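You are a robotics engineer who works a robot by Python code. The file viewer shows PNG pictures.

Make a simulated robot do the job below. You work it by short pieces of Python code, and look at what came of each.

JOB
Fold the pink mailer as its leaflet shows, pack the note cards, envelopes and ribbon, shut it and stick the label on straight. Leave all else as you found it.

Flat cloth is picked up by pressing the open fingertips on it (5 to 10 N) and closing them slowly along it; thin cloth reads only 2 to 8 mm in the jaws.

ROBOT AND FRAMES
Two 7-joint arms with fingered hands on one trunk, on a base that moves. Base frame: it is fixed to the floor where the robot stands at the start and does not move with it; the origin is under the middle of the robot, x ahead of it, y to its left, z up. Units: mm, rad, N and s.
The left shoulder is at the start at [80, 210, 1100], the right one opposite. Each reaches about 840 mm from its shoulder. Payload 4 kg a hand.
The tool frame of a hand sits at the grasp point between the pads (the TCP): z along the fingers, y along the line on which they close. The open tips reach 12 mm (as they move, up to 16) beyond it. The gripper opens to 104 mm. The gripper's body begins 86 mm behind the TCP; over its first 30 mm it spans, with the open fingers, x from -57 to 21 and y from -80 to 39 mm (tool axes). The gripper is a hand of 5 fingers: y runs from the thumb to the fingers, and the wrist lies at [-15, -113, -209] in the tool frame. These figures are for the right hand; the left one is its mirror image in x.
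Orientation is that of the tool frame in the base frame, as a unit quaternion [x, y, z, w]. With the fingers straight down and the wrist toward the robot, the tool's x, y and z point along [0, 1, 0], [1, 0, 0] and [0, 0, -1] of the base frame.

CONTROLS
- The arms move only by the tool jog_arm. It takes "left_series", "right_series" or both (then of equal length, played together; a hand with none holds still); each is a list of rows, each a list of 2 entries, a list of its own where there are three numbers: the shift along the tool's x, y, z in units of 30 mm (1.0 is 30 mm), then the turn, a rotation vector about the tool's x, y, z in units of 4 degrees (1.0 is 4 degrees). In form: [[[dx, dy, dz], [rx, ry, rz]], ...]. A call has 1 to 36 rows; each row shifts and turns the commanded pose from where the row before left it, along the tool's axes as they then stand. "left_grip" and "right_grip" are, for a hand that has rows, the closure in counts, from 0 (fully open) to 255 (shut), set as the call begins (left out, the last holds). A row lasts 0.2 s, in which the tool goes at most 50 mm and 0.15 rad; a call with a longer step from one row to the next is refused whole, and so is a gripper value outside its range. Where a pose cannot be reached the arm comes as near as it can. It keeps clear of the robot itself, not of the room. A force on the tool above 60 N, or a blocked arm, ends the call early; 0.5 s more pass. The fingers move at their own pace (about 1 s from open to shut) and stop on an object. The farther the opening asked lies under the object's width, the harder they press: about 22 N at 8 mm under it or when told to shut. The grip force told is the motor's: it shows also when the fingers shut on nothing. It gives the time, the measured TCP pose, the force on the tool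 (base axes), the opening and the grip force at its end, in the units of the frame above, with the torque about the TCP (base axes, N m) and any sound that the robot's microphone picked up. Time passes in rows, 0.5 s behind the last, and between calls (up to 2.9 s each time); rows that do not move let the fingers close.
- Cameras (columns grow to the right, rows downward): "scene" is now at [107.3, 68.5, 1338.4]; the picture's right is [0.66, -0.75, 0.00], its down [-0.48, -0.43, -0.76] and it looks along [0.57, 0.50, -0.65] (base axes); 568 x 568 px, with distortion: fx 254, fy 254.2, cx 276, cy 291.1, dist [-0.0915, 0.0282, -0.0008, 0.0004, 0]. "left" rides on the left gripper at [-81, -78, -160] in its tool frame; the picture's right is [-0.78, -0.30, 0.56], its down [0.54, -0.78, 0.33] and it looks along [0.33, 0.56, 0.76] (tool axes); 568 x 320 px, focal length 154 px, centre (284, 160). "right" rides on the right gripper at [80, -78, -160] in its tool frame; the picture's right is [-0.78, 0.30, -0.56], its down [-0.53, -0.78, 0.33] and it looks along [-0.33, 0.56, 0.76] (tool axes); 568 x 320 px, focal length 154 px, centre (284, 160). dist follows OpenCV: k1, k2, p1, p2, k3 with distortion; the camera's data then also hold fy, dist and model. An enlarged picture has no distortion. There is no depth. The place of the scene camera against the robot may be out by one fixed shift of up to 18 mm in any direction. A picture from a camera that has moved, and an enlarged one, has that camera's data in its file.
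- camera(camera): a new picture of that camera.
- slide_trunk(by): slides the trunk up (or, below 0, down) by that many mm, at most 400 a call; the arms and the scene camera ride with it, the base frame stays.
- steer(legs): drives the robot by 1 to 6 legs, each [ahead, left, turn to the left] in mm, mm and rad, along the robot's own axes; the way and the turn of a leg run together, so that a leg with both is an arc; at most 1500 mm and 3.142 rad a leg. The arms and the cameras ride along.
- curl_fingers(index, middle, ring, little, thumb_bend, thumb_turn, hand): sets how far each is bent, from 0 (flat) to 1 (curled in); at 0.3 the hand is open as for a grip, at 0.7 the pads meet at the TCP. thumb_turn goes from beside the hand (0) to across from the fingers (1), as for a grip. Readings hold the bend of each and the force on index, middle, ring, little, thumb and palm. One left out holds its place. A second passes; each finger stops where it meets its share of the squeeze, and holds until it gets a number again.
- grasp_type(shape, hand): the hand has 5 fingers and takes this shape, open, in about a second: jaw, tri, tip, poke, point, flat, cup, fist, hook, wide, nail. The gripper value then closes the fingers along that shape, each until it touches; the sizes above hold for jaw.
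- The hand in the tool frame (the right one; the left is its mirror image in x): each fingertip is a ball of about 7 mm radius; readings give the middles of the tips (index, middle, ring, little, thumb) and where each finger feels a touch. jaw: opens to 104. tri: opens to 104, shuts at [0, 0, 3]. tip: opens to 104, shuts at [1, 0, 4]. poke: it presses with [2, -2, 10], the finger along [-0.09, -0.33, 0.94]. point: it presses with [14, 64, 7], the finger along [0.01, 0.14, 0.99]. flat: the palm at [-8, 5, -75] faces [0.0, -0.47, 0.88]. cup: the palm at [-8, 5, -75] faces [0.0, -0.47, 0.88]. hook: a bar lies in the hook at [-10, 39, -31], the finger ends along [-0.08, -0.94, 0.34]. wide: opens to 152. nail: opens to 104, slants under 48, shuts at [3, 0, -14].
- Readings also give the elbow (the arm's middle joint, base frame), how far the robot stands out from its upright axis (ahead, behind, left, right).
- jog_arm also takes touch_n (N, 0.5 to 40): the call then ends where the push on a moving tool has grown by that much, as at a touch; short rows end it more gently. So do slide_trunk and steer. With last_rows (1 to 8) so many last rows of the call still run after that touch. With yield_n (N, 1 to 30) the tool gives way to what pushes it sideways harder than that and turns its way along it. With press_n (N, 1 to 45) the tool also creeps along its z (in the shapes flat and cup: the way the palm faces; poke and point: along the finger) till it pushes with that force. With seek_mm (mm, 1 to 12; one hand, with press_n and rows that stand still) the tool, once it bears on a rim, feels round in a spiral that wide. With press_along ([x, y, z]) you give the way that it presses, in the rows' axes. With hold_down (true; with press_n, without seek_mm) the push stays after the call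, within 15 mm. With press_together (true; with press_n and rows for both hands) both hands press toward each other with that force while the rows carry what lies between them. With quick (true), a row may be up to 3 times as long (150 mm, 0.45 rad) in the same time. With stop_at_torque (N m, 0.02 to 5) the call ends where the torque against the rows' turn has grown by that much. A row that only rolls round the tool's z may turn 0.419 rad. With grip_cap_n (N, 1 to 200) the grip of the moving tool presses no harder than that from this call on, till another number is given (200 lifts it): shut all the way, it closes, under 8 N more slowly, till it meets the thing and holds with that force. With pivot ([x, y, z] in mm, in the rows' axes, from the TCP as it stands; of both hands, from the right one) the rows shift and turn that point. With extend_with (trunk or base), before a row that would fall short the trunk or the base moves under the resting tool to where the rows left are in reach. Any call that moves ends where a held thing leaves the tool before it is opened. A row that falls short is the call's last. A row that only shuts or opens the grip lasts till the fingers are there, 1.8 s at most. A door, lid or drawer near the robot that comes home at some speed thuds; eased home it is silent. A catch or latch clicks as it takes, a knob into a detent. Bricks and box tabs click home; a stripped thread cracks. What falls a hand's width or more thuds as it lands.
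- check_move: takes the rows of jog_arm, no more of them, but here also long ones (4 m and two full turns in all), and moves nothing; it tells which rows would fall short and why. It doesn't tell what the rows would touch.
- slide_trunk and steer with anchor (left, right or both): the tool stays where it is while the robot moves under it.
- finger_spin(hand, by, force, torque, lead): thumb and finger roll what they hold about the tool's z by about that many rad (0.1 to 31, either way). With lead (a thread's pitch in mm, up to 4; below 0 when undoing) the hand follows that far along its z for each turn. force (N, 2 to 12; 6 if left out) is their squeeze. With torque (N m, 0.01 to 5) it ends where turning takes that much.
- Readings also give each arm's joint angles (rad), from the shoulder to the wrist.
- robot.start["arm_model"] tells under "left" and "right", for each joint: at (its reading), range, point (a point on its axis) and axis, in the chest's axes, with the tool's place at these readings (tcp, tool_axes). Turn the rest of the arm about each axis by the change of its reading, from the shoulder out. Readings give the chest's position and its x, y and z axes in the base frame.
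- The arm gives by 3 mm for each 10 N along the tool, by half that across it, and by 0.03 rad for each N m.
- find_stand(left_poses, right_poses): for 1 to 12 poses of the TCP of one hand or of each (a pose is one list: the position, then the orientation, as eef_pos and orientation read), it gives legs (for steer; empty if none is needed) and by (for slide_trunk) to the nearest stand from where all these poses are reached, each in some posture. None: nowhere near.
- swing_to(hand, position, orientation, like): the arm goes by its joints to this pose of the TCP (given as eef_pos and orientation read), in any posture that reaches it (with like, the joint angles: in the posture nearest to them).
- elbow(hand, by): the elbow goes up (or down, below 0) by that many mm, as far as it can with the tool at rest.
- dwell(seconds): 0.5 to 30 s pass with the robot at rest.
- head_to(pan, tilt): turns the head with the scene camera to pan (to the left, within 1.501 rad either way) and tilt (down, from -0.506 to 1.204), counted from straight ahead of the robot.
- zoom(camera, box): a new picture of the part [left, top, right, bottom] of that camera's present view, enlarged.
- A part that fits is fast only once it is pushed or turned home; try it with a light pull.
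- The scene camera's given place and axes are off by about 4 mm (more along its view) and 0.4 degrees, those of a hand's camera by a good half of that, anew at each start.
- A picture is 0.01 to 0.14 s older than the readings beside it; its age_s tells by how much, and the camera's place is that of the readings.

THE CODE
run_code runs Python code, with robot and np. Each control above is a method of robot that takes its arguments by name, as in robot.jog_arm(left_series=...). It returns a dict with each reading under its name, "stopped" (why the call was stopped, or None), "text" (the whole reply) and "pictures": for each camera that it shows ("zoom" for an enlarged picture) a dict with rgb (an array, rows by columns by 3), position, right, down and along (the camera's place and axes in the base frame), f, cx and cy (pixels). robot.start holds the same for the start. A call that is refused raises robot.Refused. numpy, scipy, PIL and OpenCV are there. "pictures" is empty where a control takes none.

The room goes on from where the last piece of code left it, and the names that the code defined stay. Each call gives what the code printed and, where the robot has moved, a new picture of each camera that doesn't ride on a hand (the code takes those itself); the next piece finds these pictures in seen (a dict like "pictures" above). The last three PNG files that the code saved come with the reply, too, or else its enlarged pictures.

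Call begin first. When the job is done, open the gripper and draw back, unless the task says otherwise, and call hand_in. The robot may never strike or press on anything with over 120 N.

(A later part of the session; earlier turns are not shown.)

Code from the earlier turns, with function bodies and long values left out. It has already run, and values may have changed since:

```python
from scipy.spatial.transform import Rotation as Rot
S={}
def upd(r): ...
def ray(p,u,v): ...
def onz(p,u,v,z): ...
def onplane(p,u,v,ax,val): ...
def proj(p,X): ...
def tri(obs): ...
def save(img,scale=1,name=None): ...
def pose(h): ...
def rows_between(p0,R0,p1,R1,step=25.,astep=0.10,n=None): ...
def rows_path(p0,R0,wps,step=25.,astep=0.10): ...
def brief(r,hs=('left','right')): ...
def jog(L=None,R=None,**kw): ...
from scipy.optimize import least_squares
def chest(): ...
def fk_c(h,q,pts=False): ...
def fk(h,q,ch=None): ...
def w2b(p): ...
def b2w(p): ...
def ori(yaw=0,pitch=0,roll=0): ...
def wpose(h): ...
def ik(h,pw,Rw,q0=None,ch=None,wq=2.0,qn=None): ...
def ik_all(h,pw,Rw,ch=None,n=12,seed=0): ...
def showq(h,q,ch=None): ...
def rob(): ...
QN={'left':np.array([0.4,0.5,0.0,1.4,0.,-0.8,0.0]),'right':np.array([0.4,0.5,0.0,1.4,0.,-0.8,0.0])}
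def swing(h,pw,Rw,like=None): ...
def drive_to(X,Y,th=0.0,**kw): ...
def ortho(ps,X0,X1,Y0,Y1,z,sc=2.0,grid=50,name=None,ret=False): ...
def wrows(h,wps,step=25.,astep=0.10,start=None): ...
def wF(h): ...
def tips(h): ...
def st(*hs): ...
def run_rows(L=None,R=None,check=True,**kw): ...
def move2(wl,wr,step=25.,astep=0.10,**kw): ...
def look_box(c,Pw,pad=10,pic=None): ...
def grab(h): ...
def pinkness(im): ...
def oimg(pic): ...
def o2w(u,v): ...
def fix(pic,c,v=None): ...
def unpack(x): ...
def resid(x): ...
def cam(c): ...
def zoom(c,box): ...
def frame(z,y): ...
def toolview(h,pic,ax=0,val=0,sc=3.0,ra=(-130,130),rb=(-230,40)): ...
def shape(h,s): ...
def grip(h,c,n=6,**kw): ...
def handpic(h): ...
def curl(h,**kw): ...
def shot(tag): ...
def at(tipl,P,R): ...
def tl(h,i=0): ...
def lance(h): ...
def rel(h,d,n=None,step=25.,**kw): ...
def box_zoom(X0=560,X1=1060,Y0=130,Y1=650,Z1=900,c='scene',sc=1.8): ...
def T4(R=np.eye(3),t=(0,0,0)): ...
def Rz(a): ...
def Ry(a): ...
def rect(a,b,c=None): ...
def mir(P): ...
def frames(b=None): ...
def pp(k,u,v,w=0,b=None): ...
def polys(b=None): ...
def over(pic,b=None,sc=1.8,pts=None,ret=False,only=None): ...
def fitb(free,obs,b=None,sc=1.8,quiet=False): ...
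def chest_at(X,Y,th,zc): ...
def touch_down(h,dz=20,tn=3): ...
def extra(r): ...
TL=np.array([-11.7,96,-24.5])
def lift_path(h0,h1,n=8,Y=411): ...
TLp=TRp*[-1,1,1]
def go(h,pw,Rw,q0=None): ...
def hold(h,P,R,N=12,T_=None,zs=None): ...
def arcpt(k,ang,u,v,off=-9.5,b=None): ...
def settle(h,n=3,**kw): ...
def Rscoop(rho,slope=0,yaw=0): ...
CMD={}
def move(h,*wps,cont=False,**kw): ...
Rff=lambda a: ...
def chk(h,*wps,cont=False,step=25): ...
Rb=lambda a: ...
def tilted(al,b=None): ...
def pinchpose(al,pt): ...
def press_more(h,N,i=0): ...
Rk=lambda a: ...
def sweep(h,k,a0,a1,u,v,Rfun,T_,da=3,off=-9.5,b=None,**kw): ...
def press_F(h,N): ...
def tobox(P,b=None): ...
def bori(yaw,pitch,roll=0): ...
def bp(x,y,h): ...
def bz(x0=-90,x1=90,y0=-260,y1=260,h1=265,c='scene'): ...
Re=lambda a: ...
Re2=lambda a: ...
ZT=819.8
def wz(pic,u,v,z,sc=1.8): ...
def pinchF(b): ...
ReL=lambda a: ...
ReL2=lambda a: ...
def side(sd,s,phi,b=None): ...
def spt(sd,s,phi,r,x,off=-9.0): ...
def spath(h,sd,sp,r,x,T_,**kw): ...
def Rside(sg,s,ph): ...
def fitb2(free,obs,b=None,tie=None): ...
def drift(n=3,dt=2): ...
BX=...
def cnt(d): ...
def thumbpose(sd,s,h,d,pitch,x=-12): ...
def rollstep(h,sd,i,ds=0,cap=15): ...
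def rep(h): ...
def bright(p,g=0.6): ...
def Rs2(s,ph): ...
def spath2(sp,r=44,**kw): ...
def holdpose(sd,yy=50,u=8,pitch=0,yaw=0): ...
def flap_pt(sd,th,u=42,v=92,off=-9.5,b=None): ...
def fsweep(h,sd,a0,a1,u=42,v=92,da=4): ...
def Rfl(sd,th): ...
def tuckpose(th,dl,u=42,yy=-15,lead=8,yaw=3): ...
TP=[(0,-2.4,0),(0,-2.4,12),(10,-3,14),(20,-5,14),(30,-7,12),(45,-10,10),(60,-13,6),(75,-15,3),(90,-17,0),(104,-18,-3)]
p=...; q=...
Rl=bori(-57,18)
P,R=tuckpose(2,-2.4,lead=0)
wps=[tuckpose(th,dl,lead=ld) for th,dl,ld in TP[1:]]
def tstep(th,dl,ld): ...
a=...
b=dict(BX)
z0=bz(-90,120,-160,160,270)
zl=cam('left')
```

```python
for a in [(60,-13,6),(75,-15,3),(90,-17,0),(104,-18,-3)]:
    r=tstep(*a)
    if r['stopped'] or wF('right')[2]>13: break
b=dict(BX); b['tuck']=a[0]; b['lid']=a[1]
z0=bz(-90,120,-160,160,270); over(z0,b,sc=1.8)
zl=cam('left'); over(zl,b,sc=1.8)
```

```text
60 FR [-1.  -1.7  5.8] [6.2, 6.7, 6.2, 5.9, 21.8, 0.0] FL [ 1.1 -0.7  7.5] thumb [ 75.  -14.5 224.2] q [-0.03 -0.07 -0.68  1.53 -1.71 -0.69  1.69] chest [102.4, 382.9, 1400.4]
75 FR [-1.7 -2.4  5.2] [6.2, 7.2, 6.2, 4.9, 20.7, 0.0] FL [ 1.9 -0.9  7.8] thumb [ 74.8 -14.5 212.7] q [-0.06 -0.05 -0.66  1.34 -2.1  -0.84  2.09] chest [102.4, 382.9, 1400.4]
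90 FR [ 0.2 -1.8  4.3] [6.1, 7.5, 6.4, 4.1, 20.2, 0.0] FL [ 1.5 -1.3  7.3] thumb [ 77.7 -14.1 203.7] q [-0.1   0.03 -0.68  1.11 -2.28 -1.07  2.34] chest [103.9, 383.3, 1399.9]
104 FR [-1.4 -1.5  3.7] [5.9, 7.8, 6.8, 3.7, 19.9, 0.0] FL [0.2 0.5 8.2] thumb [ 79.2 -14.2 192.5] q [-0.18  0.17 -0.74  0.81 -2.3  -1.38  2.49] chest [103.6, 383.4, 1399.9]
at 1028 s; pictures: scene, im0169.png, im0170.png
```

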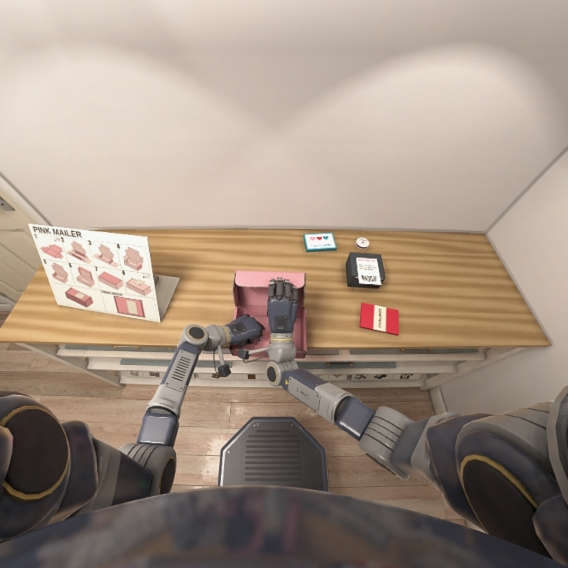

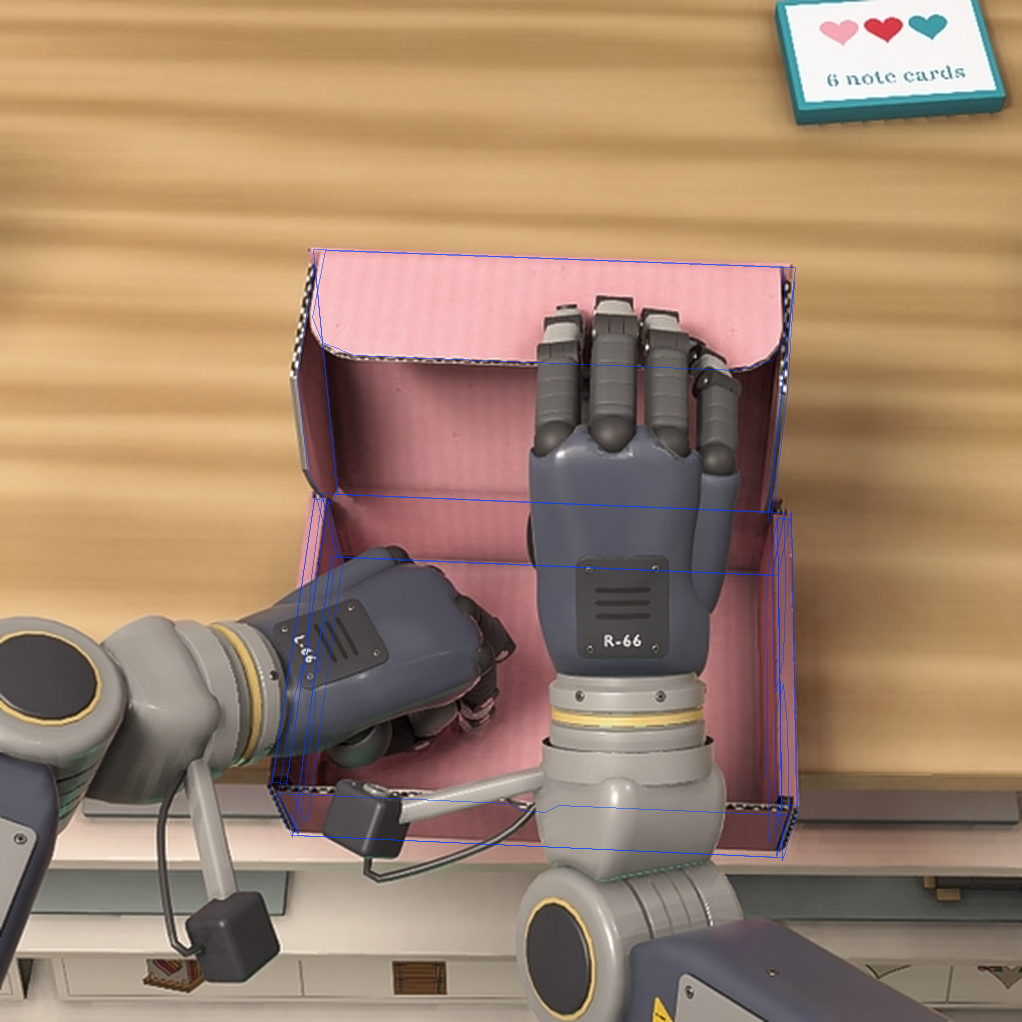

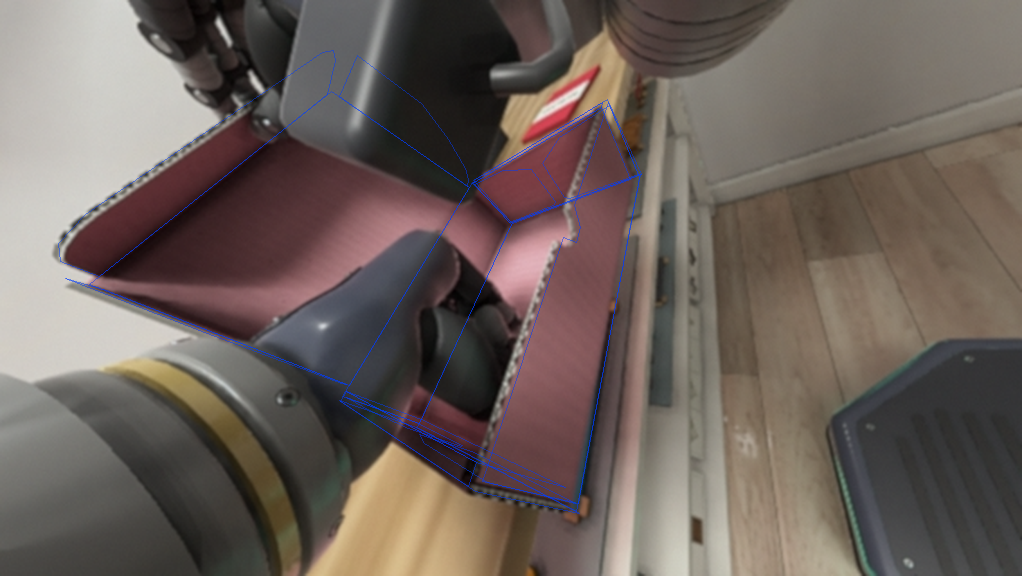

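```python
for a in [(90,-15,0),(75,-11,0),(62,-8,0)]: r=tstep(*a)
r=grip('right',cnt(70),n=7)
p,R=wpose('right'); r=move('right',(p-50*R.apply([0,0,1]),R),step=12)
r=move('right',(np.array([590,150,1120.]),ori(10,35)),step=25,astep=0.08,cont=True)
r=rel('left',[0,0,10],n=4); r=rel('left',[0,0,85],step=15)
r=move('left',(np.array([560,560,1030.]),ori(-45,22)),step=25)
b=dict(BX); b['tuck']=62; b['lid']=-7
z0=bz(-90,120,-160,160,270); over(z0,b,sc=1.8); st()
```

```text
90 FR [-1.4 -2.3  2.4] [5.4, 7.0, 5.7, 3.7, 20.2, 0.0] FL [0.1 0.2 8.6] thumb [ 73.  -14.7 201.5] q [-0.11  0.04 -0.7   1.06 -2.3  -1.14  2.37] chest [103.7, 383.2, 1399.9]
75 FR [-0.7 -1.   0.1] [5.2, 7.1, 5.3, 3.5, 20.7, 0.0] FL [ 0.7 -1.1  8. ] thumb [ 66.9 -14.4 210.5] q [-0.07 -0.07 -0.66  1.34 -2.14 -0.86  2.14] chest [103.7, 383.6, 1399.9]
62 FR [-0.3 -0.4 -1. ] [5.1, 6.4, 4.6, 3.5, 21.2, 0.0] FL [-0.6 -2.2  9. ] thumb [ 61.1 -13.9 218.6] q [-0.03 -0.11 -0.69  1.53 -1.79 -0.72  1.76] chest [103.7, 383.5, 1399.9]
 left: p=[ 558.4  560.4 1031.4] z=[ 0.27 -0.27 -0.93] y=[ 0.66 -0.65  0.38] F=[-0.1  0.2 -0.3] w=0.0 q=[ 0.8  -0.18 -0.05  1.93  1.03 -1.64 -1.4 ] ff=[0.0, 0.0, 0.0, 0.0, 0.1, 0.1]
 right: p=[ 588.7  150.9 1118.1] z=[ 0.56  0.1  -0.82] y=[0.81 0.14 0.57] F=[0.6 0.4 0. ] w=54.1 q=[-0.77 -0.83  0.53  2.31 -0.23 -0.37  0.65] ff=[0.0, 0.0, 0.0, 0.0, 0.0, 0.1]
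at 1045 s; pictures: scene, im0171.png
```

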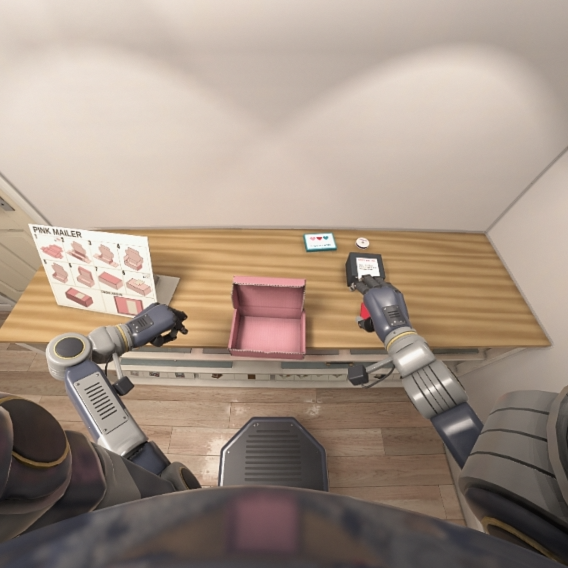

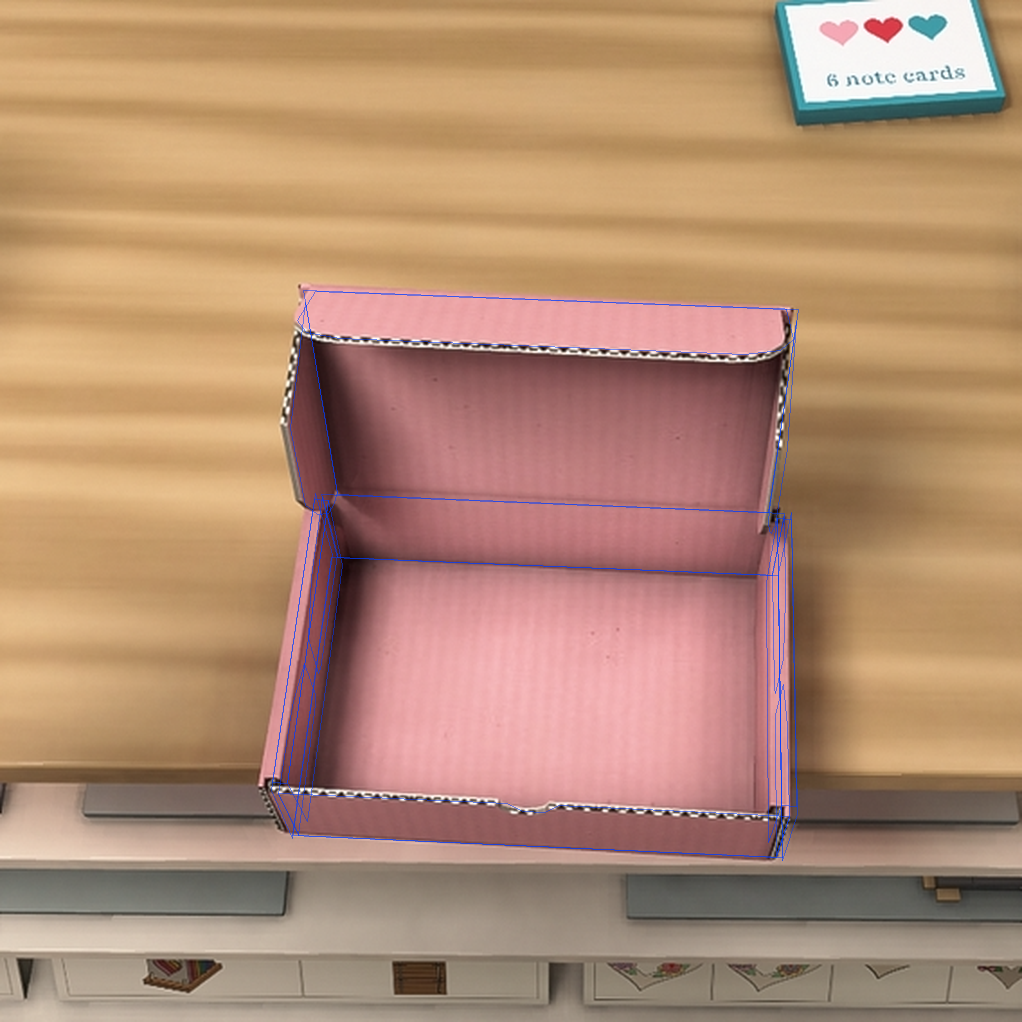

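```python
b=fitb2(['x','y','yaw','lid','tuck'],[(z0,1.8,'front',63,110.5,776,818),(z0,1.8,'front',63,-110.5,269,790),(z0,1.8,'front',0,-110.5,288,832),(z0,1.8,'front',0,110.5,772,858),(z0,1.8,'lid',140,-103,792,311),(z0,1.8,'lid',140,103,301,287),(z0,1.8,'tuck',57,78,345,340),(z0,1.8,'tuck',57,-78,735,356)],b=b)
BX.update(b)
r=go('right',np.array([620,40,1010.]),ori(20,5))
Rl=bori(-35,35)
r=move('left',at(TLp,bp(-110,40,110),Rl),at(TLp,bp(-105,-6,22),Rl),step=20,astep=0.08); print(tobox(tips('left')[0]),[tobox(t).round() for t in tips('left')])
st()
```

```text
{'x': 631.7, 'y': 355.0, 'yaw': -3.1, 'lid': -7.5, 'tuck': 64.6} res [5.  0.9 3.4 4.1 2.4 1.6 9.9 3.4]
right [ 0.51  0.02  0.09  1.85  0.58 -1.42 -0.9 ] elbow [ 270.  138. 1100.] wrist [ 502.  -19. 1209.]
[-104.82   -5.51   19.22] [array([-105.,   -6.,   19.]), array([-124.,   22.,   57.]), array([-121.,   39.,   62.]), array([-118.,   52.,   67.]), array([-129.,    6.,   54.])]
 left: p=[527.9 357.7 844.2] z=[ 0.45 -0.36 -0.82] y=[ 0.64 -0.51  0.57] F=[0.  0.1 0.4] w=0.0 q=[ 0.57 -0.49 -0.34  1.25  1.71 -0.8  -2.36] ff=[0.0, 0.0, 0.0, 0.0, 0.0, 0.1]
 right: p=[ 620.2   39.5 1009.7] z=[ 0.08  0.03 -1.  ] y=[0.94 0.34 0.08] F=[-0.1 -0.5 -0.4] w=54.1 q=[ 0.28  0.03  0.33  1.85  0.57 -1.42 -0.91] ff=[0.0, 0.0, 0.1, 0.1, 0.0, 0.1]
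at 1052 s; pictures: scene
```

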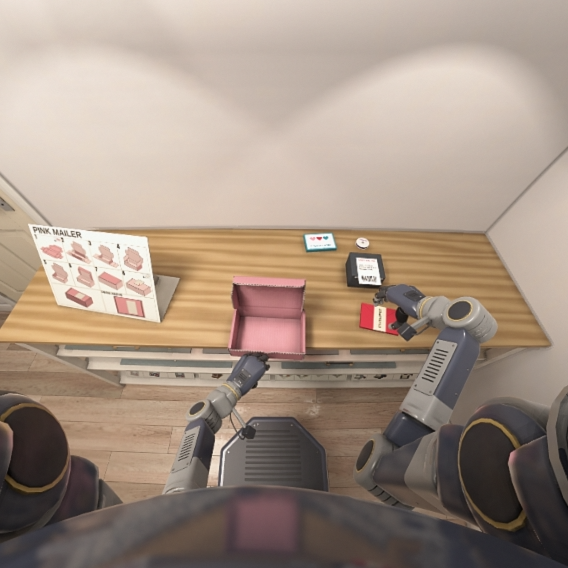

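```python
p,R=CMD['left']
r=move('left',(p+[50,0,0],R),step=5,cont=True); print(S['left_finger forces'],wF('left'))
z0=bz(-90,140,-160,160,270); b=dict(BX); b['x']+=27; over(z0,b,sc=1.8)
```

```text
[0.0, 0.0, 0.0, 0.0, 0.0, 0.1] [-0.02  0.32  0.1 ]
at 1054 s; pictures: scene, im0172.png
```

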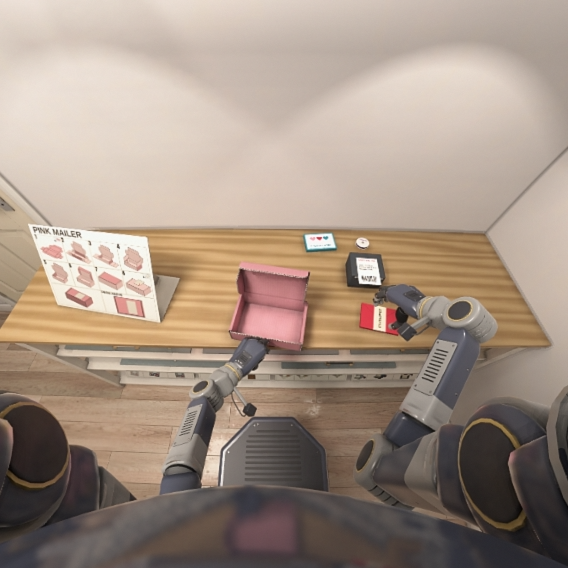

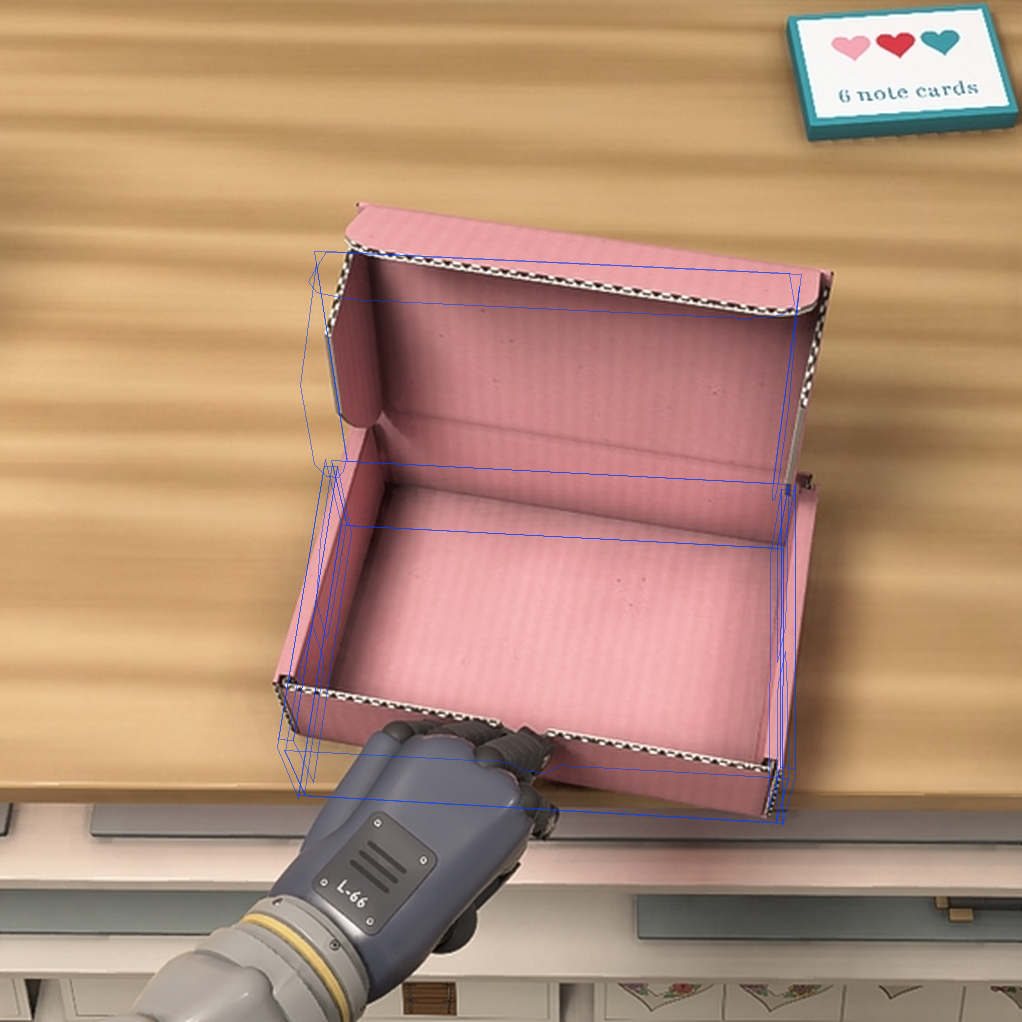

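```python
b=fitb2(['x','y','yaw','lid','tuck'],[(z0,1.8,'front',63,110.5,768,771),(z0,1.8,'front',63,-110.5,284,685),(z0,1.8,'front',0,-110.5,300,733),(z0,1.8,'front',0,110.5,765,817),(z0,1.8,'lid',140,-103,832,274),(z0,1.8,'lid',140,103,358,206)],b=b)
BX.update(b)
p,R=CMD['left']
r=move('left',(p+[-50,0,60],R),step=20,cont=True)
lance('left')
Rl=ori(-35,22)
P=bp(-95,-80,25)
r=move('left',at(TL,P+[-15,0,50],Rl),at(TL,P,Rl),step=20,astep=0.08)
tgt=np.array([598,P[1]+5,P[2]])
r=move('left',at(TL,tgt,Rl),step=4,cont=True); print(tips('left')[0])
r=move('left',at(TL,tgt+[-30,0,0],Rl),at(TL,tgt+[-60,160,130],ori(-45,22)),step=20,cont=True)
b=dict(BX); b['x']=681; b['yaw']=0
z0=bz(-90,140,-160,160,270); over(z0,b,sc=1.8); st()
```

```text
{'x': 674.7, 'y': 351.7, 'yaw': -10.3, 'lid': -6.6, 'tuck': 64.6} res [3.2 2.1 3.1 4.7 1.1 1.2]
[598.33 294.61 851.71]
 left: p=[489.2 518.9 918.7] z=[ 0.27 -0.26 -0.93] y=[ 0.66 -0.65  0.37] F=[0.3 0.3 0.5] w=46.4 q=[ 0.28 -0.51  0.28  1.73  1.24 -1.23 -1.76] ff=[0.0, 0.0, 0.0, 0.1, 0.0, 0.0]
 right: p=[ 620.1   39.9 1010. ] z=[ 0.08  0.03 -1.  ] y=[0.94 0.34 0.08] F=[-0.1  0.   0.7] w=54.1 q=[ 0.28  0.03  0.33  1.85  0.57 -1.43 -0.91] ff=[0.1, 0.0, 0.1, 0.0, 0.0, 0.0]
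at 1067 s; pictures: scene, im0173.png
```

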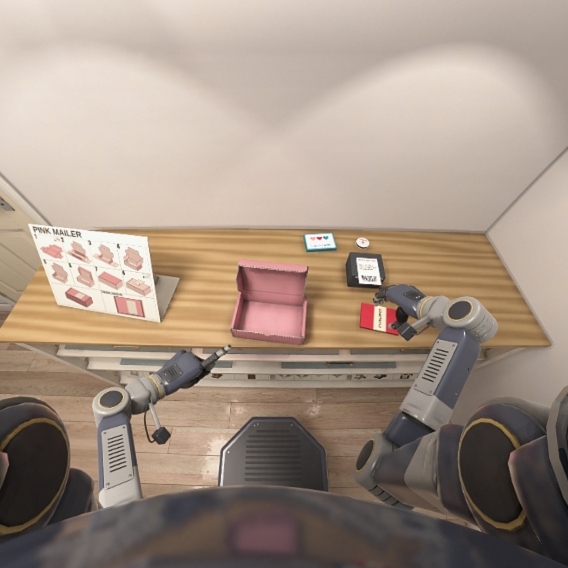

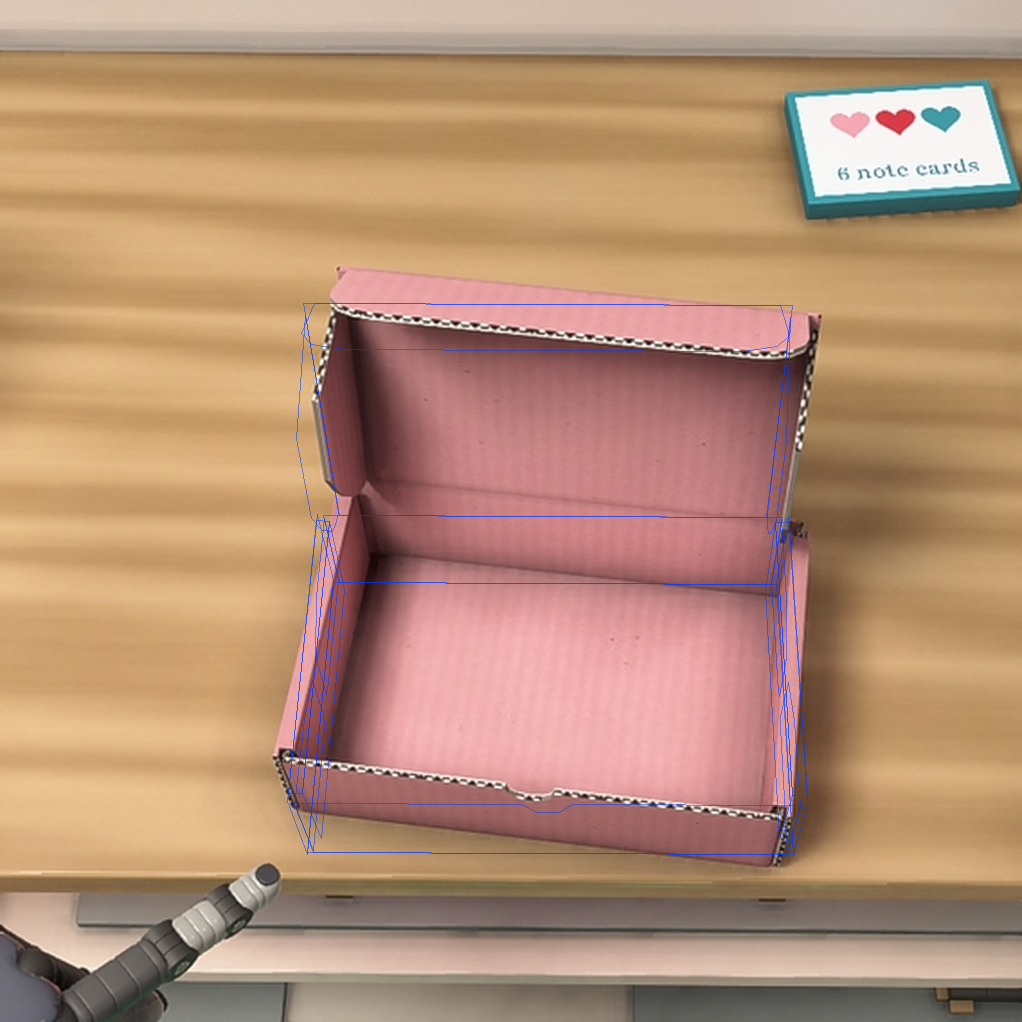

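```python
b=fitb2(['x','y','yaw','lid','tuck'],[(z0,1.8,'front',63,110.5,780,819),(z0,1.8,'front',63,-110.5,285,757),(z0,1.8,'front',0,-110.5,300,809),(z0,1.8,'front',0,110.5,773,866),(z0,1.8,'lid',140,-103,820,317),(z0,1.8,'lid',140,103,338,270)],b=b)
BX.update(b)
shape('left','fist')
r=go('left',np.array([490,640,1040.]),ori(-15,10))
r=move('right',(np.array([560,-120,1080.]),ori(10,10)),step=25)
drive_to(320,335,0.0)
upd(robot.slide_trunk(by=-70))
st(); print(S['stands out'])
zc=look_box('scene',[[990,230,820],[1130,230,820],[990,-80,820],[1130,-80,820]],3); save(zc,1.8)
ze=look_box('scene',[[620,60,820],[780,60,820],[620,-120,820],[780,-120,820]],3); save(ze,1.8)
```

```text
{'x': 688.3, 'y': 350.5, 'yaw': -7.0, 'lid': -6.3, 'tuck': 64.6} res [1.3 2.  3.4 3.7 1.  0.7]
left [ 0.51 -0.41  0.43  2.2   0.9  -1.44 -1.09] elbow [ 163.  477. 1134.] wrist [ 351.  693. 1226.]
robot (array([315.18, 334.7 ]), 0.0) None
 left: p=[610.8 628.6 970.1] z=[ 0.17 -0.04 -0.98] y=[ 0.95 -0.26  0.17] F=[0.  0.9 0.4] w=0.2 q=[ 0.48 -0.42  0.45  2.2   0.91 -1.42 -1.07] ff=[0.1, 0.0, 0.0, 0.0, 0.0, 0.0]
 right: p=[ 674.8 -132.2 1008.9] z=[ 0.17  0.03 -0.98] y=[0.97 0.16 0.18] F=[-0.9  0.6  0.4] w=54.1 q=[ 0.67  0.34  0.58  1.76  0.65 -1.82 -1.17] ff=[0.0, 0.0, 0.0, 0.0, 0.0, 0.0]
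[422.0, 270.0, 405.0, 558.0]
at 1076 s; pictures: scene, im0174.png, im0175.png
```

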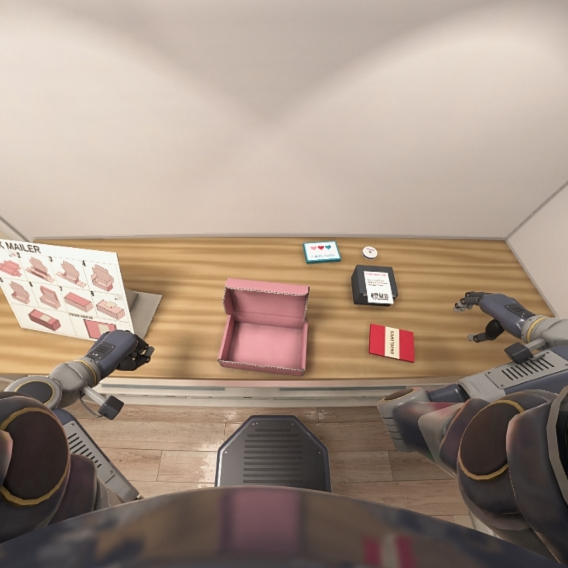

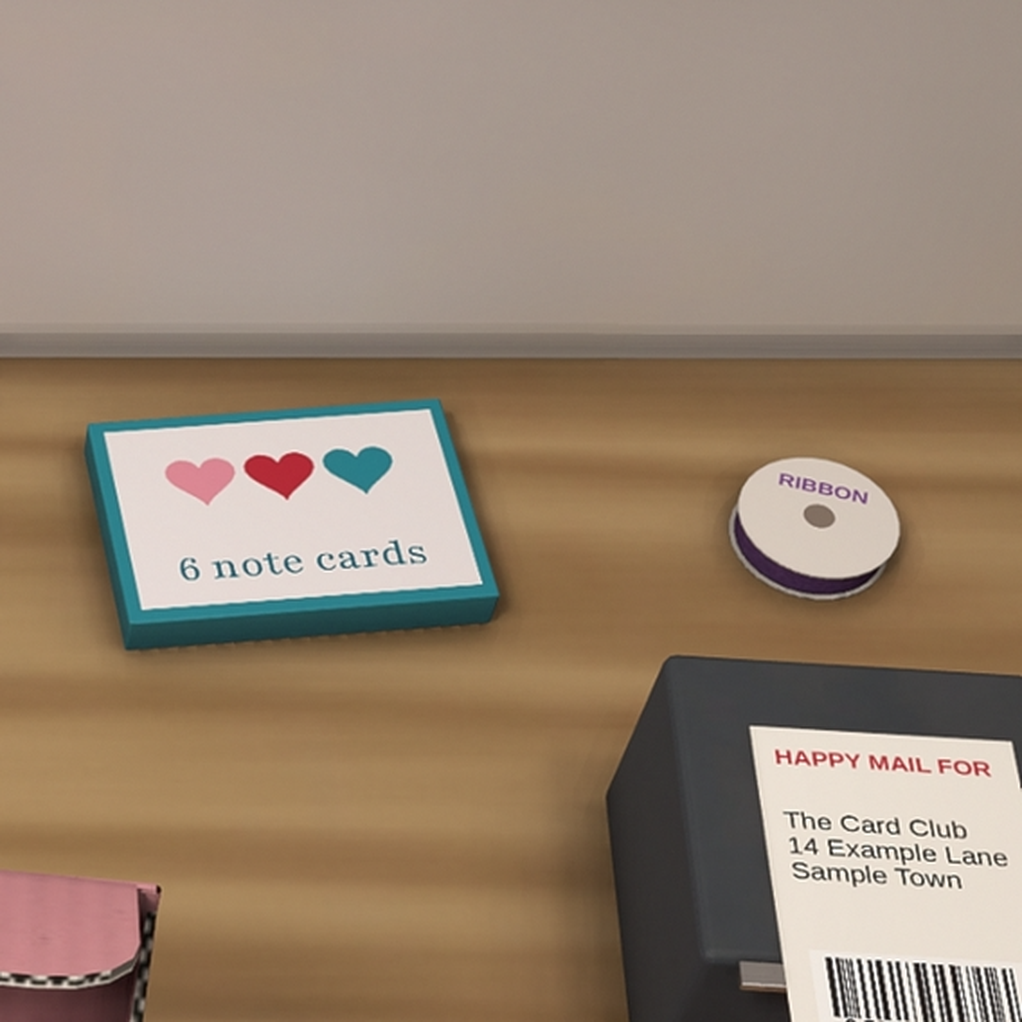

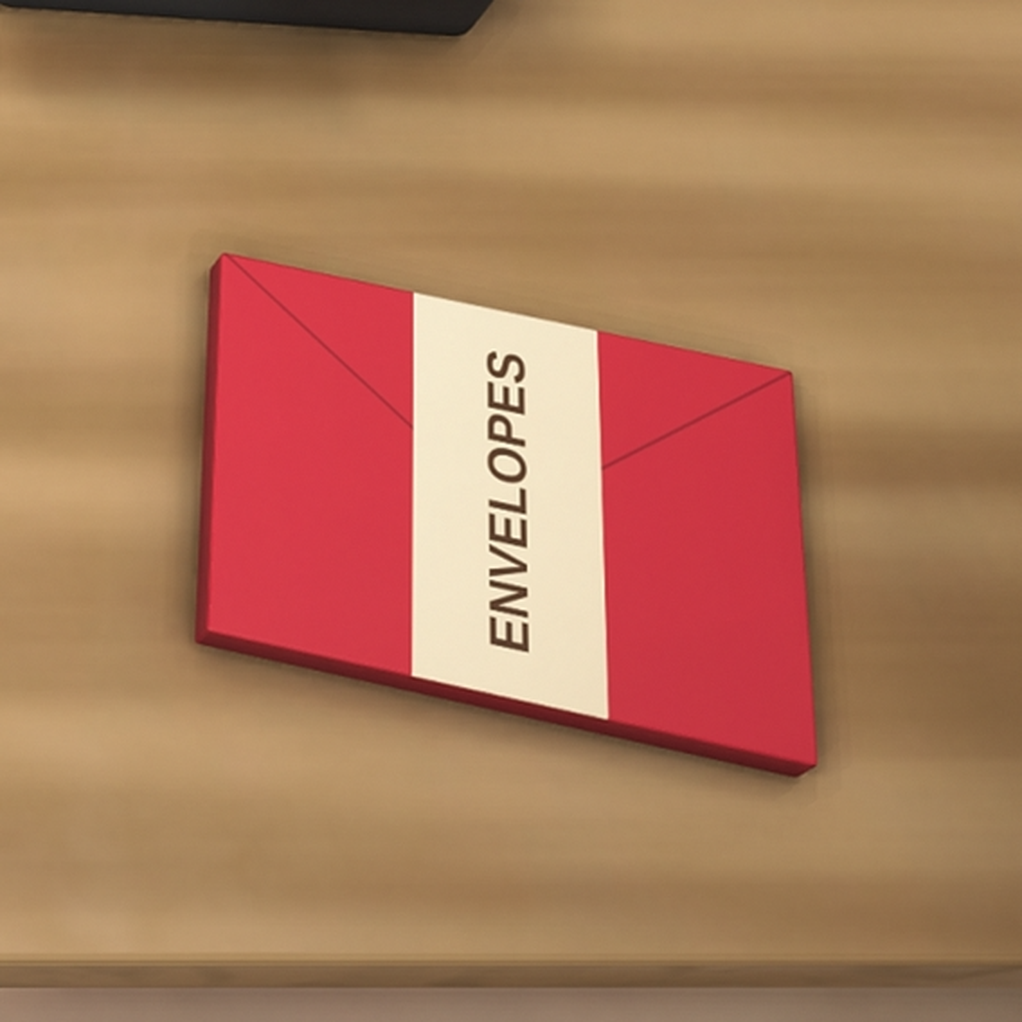

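```python
def fitblock(obs,x0,z0=ZT):
    """obs: (pic,sc,(sx,sy,top),px,py); params cx,cy,yaw,lx,ly,h"""
    def P(x,s):
        return np.array([x[0],x[1],z0])+Rot.from_euler('z',x[2],degrees=True).apply([s[0]*x[3]/2,s[1]*x[4]/2,s[2]*x[5]])
    def f(x): return np.concatenate([(proj(pic,w2b(P(x,s)))[0]+.5)*sc-[a,c] for pic,sc,s,a,c in obs])
    s=least_squares(f,x0); print(s.x.round(1),'res',np.abs(f(s.x)).max().round(1)); return s.x
CARD=fitblock([(zc,1.8,(1,1,1),88,423),(zc,1.8,(1,-1,1),440,399),(zc,1.8,(-1,-1,1),499,596),(zc,1.8,(-1,1,1),129,624),(zc,1.8,(-1,1,0),126,650),(zc,1.8,(-1,-1,0),492,621)],[1050,150,5,88,125,18])
ENV=fitblock([(ze,1.8,(1,1,1),224,252),(ze,1.8,(1,-1,1),793,372),(ze,1.8,(-1,-1,1),817,764),(ze,1.8,(-1,1,1),208,630),(ze,1.8,(-1,1,0),195,643),(ze,1.8,(-1,-1,0),798,778),(ze,1.8,(1,1,0),210,267)],[697,-29,-13,96,132,8])
print('wall',wz(zc,300,357,ZT,1.8),wz(zc,800,357,ZT,1.8),wz(zc,300,333,ZT,1.8))
for z in (ZT+14,ZT+16): print('ribbon top',wz(zc,819,516,z,1.8),wz(zc,738,510,z,1.8),wz(zc,900,527,z,1.8),wz(zc,808,458,z,1.8),wz(zc,830,578,z,1.8))
print('ribbon bottom front',wz(zc,822,600,ZT,1.8),wz(zc,729,525,ZT,1.8))
print('edge',wz(ze,100,963,ZT,1.8),wz(ze,900,963,ZT,1.8))
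print('stand',wz(zc,606,797,ZT,1.8),wz(zc,670,657,897,1.8))
```

```text
[1052.1  148.9    5.3   90.6  125.5   13.3] res 1.0
[696.2 -28.7 -13.8  96.  131.8   9.2] res 1.5
wall [1136.46  134.45  819.8 ] [1135.96  -47.5   819.8 ] [1148.55  133.19  819.8 ]
ribbon top [1047.27  -31.61  833.8 ] [1050.06   -4.42  833.8 ] [1042.25  -58.22  833.8 ] [1073.84  -33.28  833.8 ] [1019.75  -29.62  833.8 ]
ribbon top [1045.5  -30.6  835.8] [1048.28   -3.49  835.8 ] [1040.49  -57.14  835.8 ] [1071.99  -32.28  835.8 ] [1018.06  -28.62  835.8 ]
ribbon bottom front [1021.85  -31.83  819.8 ] [1055.61   -6.45  819.8 ]
edge [594.46  81.9  819.8 ] [593.77 -91.11 819.8 ]
stand [939.5   55.51 819.8 ] [935.7   56.37 897.  ]
at 1076 s; pictures: none, as the robot has not moved
```

```python
r=rel('left',[0,0,50]); 
Rc=ori(CARD[2],0); Pc=np.array([CARD[0],CARD[1],ZT])+Rc.apply([4,0,0])
for zc_ in (1330,1280,1240):
    ch=chest_at(315,335,0,zc_)
    for P,R in [(Pc+[0,0,12],Rc),(Pc+[0,0,100],Rc),(bp(-55,-180,95),bori(0,0)),(bp(-55,0,95),bori(0,0)),(bp(-3,0,12),bori(0,0))]:
        q,e,er=ik('right',P,R,QN['right'],ch); print(zc_,e.round(1),end=' '); showq('right',q.round(2),ch)
```

```text
1330 17.1 right [-0.01  1.04  0.04  0.06  0.07 -0.44 -0.16] elbow [ 642.  126. 1161.] wrist [ 918.  128. 1043.]
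1330 0.1 right [-0.    1.03 -0.03  0.37  0.09 -0.76 -0.11] elbow [ 640.  123. 1159.] wrist [ 939.  126. 1128.]
1330 0.0 right [ 0.22 -0.66 -0.37  2.21 -0.37 -0.95  0.24] elbow [ 198.  160. 1104.] wrist [ 497.  177. 1128.]
1330 0.0 right [-0.34 -0.   -0.74  1.83 -0.59 -1.57  1.12] elbow [ 384.  106. 1030.] wrist [ 518.  357. 1127.]
1330 0.0 right [-0.28  0.03 -0.64  1.53 -0.56 -1.25  1.15] elbow [ 390.  110. 1029.] wrist [ 572.  349. 1045.]
1280 0.2 right [-0.01  1.1   0.02  0.11  0.07 -0.57 -0.15] elbow [ 652.  126. 1126.] wrist [ 939.  128. 1040.]
1280 0.0 right [ 0.01  1.03 -0.06  0.54  0.1  -0.93 -0.09] elbow [ 640.  120. 1109.] wrist [ 940.  127. 1129.]
1280 0.0 right [ 0.15 -0.6  -0.4   2.35 -0.39 -1.17  0.27] elbow [ 210.  143. 1042.] wrist [ 497.  178. 1125.]
1280 0.0 right [-0.43  0.1  -0.69  1.94 -0.55 -1.75  1.06] elbow [412. 118. 980.] wrist [ 518.  357. 1128.]
1280 0.0 right [-0.31  0.06 -0.63  1.67 -0.53 -1.4   1.07] elbow [399. 113. 979.] wrist [ 570.  351. 1044.]
1240 0.1 right [-0.    1.03 -0.03  0.38  0.1  -0.77 -0.11] elbow [ 640.  123. 1069.] wrist [ 940.  127. 1041.]
1240 0.0 right [ 0.01  1.06 -0.07  0.63  0.1  -1.04 -0.07] elbow [ 645.  119. 1076.] wrist [ 940.  130. 1132.]
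1240 0.0 right [ 0.1  -0.48 -0.43  2.46 -0.41 -1.39  0.29] elbow [239. 130. 982.] wrist [ 498.  177. 1127.]
1240 0.0 right [-0.51  0.19 -0.63  2.01 -0.53 -1.9   1.02] elbow [435. 133. 942.] wrist [ 517.  356. 1126.]
1240 0.0 right [-0.34  0.1  -0.61  1.77 -0.5  -1.53  1.01] elbow [410. 117. 940.] wrist [ 570.  350. 1043.]
at 1077 s; pictures: scene
```

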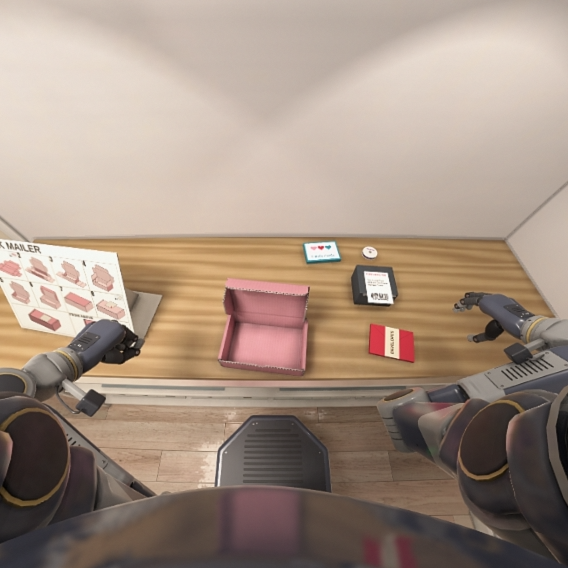

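```python
r=move('right',(np.array([800,60,1070.]),Rc),step=25,right_grip=0)
upd(robot.slide_trunk(by=-110)); print(chest()[0])
r=move('right',(Pc+[-60,0,100],Rc),(Pc+[0,0,50],Rc),step=20); st()
def blockpts(x,z0=ZT):
    return [np.array([x[0],x[1],z0])+Rot.from_euler('z',x[2],degrees=True).apply([a*x[3]/2,b_*x[4]/2,t*x[5]]) for t in(0,1) for a in(-1,1) for b_ in(-1,1)]
pr=look_box('right',blockpts(CARD)+list(tips('right')),8); over(pr,sc=1.8,pts=blockpts(CARD)+list(tips('right')),only=['none'])
print(np.array(tips('right')).round(1))
```

```text
[ 219.3  407.3 1222.9]
 left: p=[610.  630.1 909.1] z=[ 0.17 -0.05 -0.98] y=[ 0.95 -0.26  0.17] F=[-0.3 -0.6  0. ] w=0.2 q=[ 0.48 -0.32  0.52  2.32  0.91 -1.62 -0.96] ff=[0.0, 0.0, 0.1, 0.1, 0.0, 0.0]
 right: p=[1052.4  153.2  867.3] z=[ 0. -0. -1.] y=[1.   0.09 0.  ] F=[-0.1  0.1 -0.2] w=98.5 q=[-0.04  1.01  0.09  0.6   0.   -0.96 -0.13] ff=[0.0, 0.0, 0.0, 0.1, 0.1, 0.0]
[[1109.1  164.5  864.5]
 [1112.6  148.4  862.9]
 [1114.5  131.   866.8]
 [1112.1  115.9  886. ]
 [ 993.2  147.9  865. ]]
at 1085 s; pictures: scene, im0176.png
```

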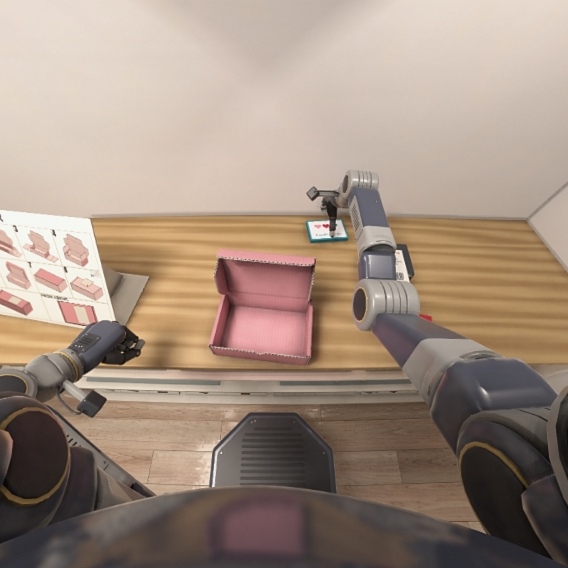

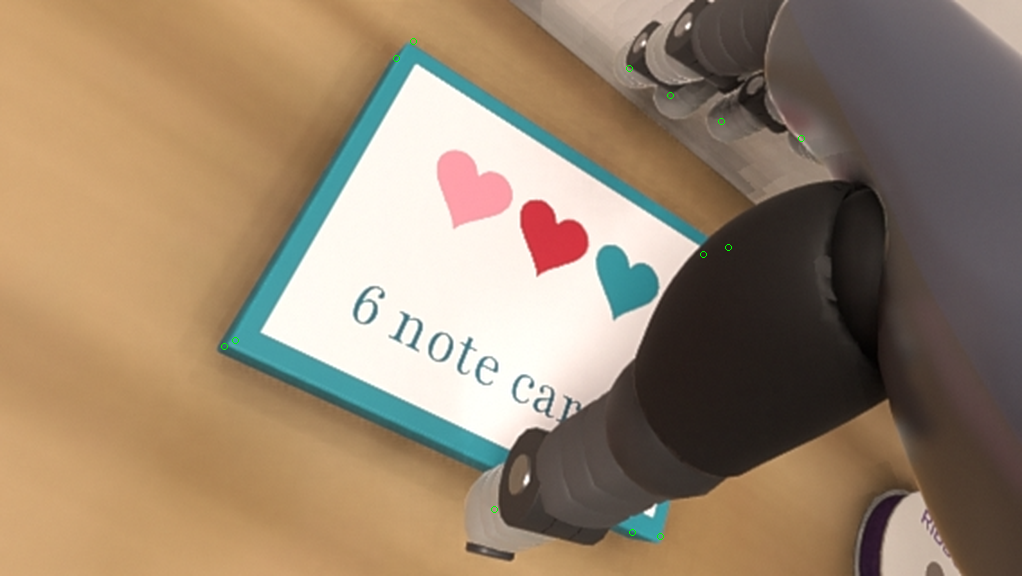

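```python
r=move('right',(Pc+[-1,0,24],Rc),step=8,cont=True); print(wF('right'),S['right_finger forces'])
r=touch_down('right',16,2); print(wpose('right')[0],np.array(tips('right'))[:,2].round(1),S['right_finger forces'])
r=rel('right',[0,0,2.5],n=2); print(wpose('right')[0])
r=grip('right',255,n=8,grip_cap_n=10); print(S['right_gripper_width'],S['right_finger forces'],wF('right'),np.array(tips('right')).round(1))
r=rel('right',[0,0,25],n=6); print(S['right_gripper_width'],S['right_finger forces'],wF('right'))
pr=cam('right'); save(pr,1.8)
```

```text
[-0.46 -0.91  0.7 ] [0.0, 0.1, 0.0, 0.0, 0.1, 0.0]
  >> stopped in row 14 (right hand): the force on the tool changed by as much as was asked; the commanded pose now lies on the row's line, as far along as the tool got
[1052.91  151.99  831.8 ] [829.  829.5 831.3 850.5 829.5] [0.0, 0.0, 0.0, 0.0, 0.0, 0.0]
[1052.64  150.61  834.5 ]
88.2 [4.3, 2.8, 1.8, 0.1, 9.1, 0.0] [-0.04 -0.92  1.2 ] [[1100.3  161.1  829.5]
 [1101.7  143.9  830.3]
 [1102.4  127.1  833.6]
 [1100.9  112.9  847.5]
 [1000.3  147.   830.6]]
88.6 [4.1, 2.8, 1.8, 0.1, 8.6, 0.1] [-0.05 -0.19  0.  ]
at 1095 s; pictures: scene, im0177.png
```

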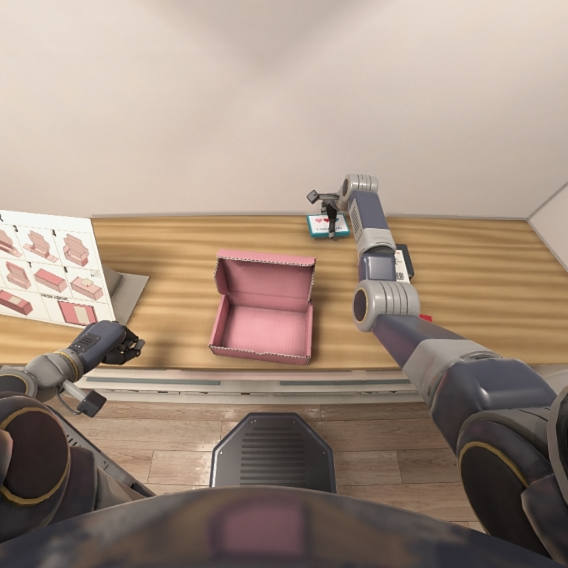

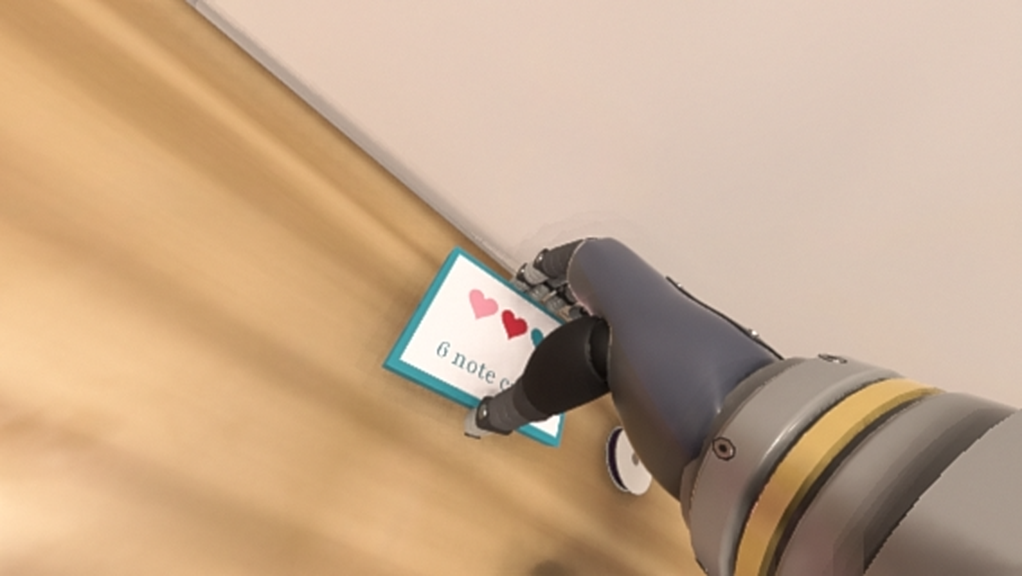

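```python
r=move('right',(np.array([1040,152,935.]),Rc),(np.array([760,135,935.]),Rc),step=20)
upd(robot.slide_trunk(by=110)); drive_to(255,370,0.0); print(S['right_gripper_width'],wpose('right')[0],wpose('left')[0])
z0=bz(-90,140,-160,160,270); over(z0,sc=1.8)
pr=cam('right'); save(pr,1.8)
```

```text
robot (array([255.28, 365.5 ]), 0.0010000000000000009) None
88.1 [ 696.11  171.1  1047.8 ] [ 547.74  666.81 1019.1 ]
at 1102 s; pictures: scene, im0178.png, im0179.png
```

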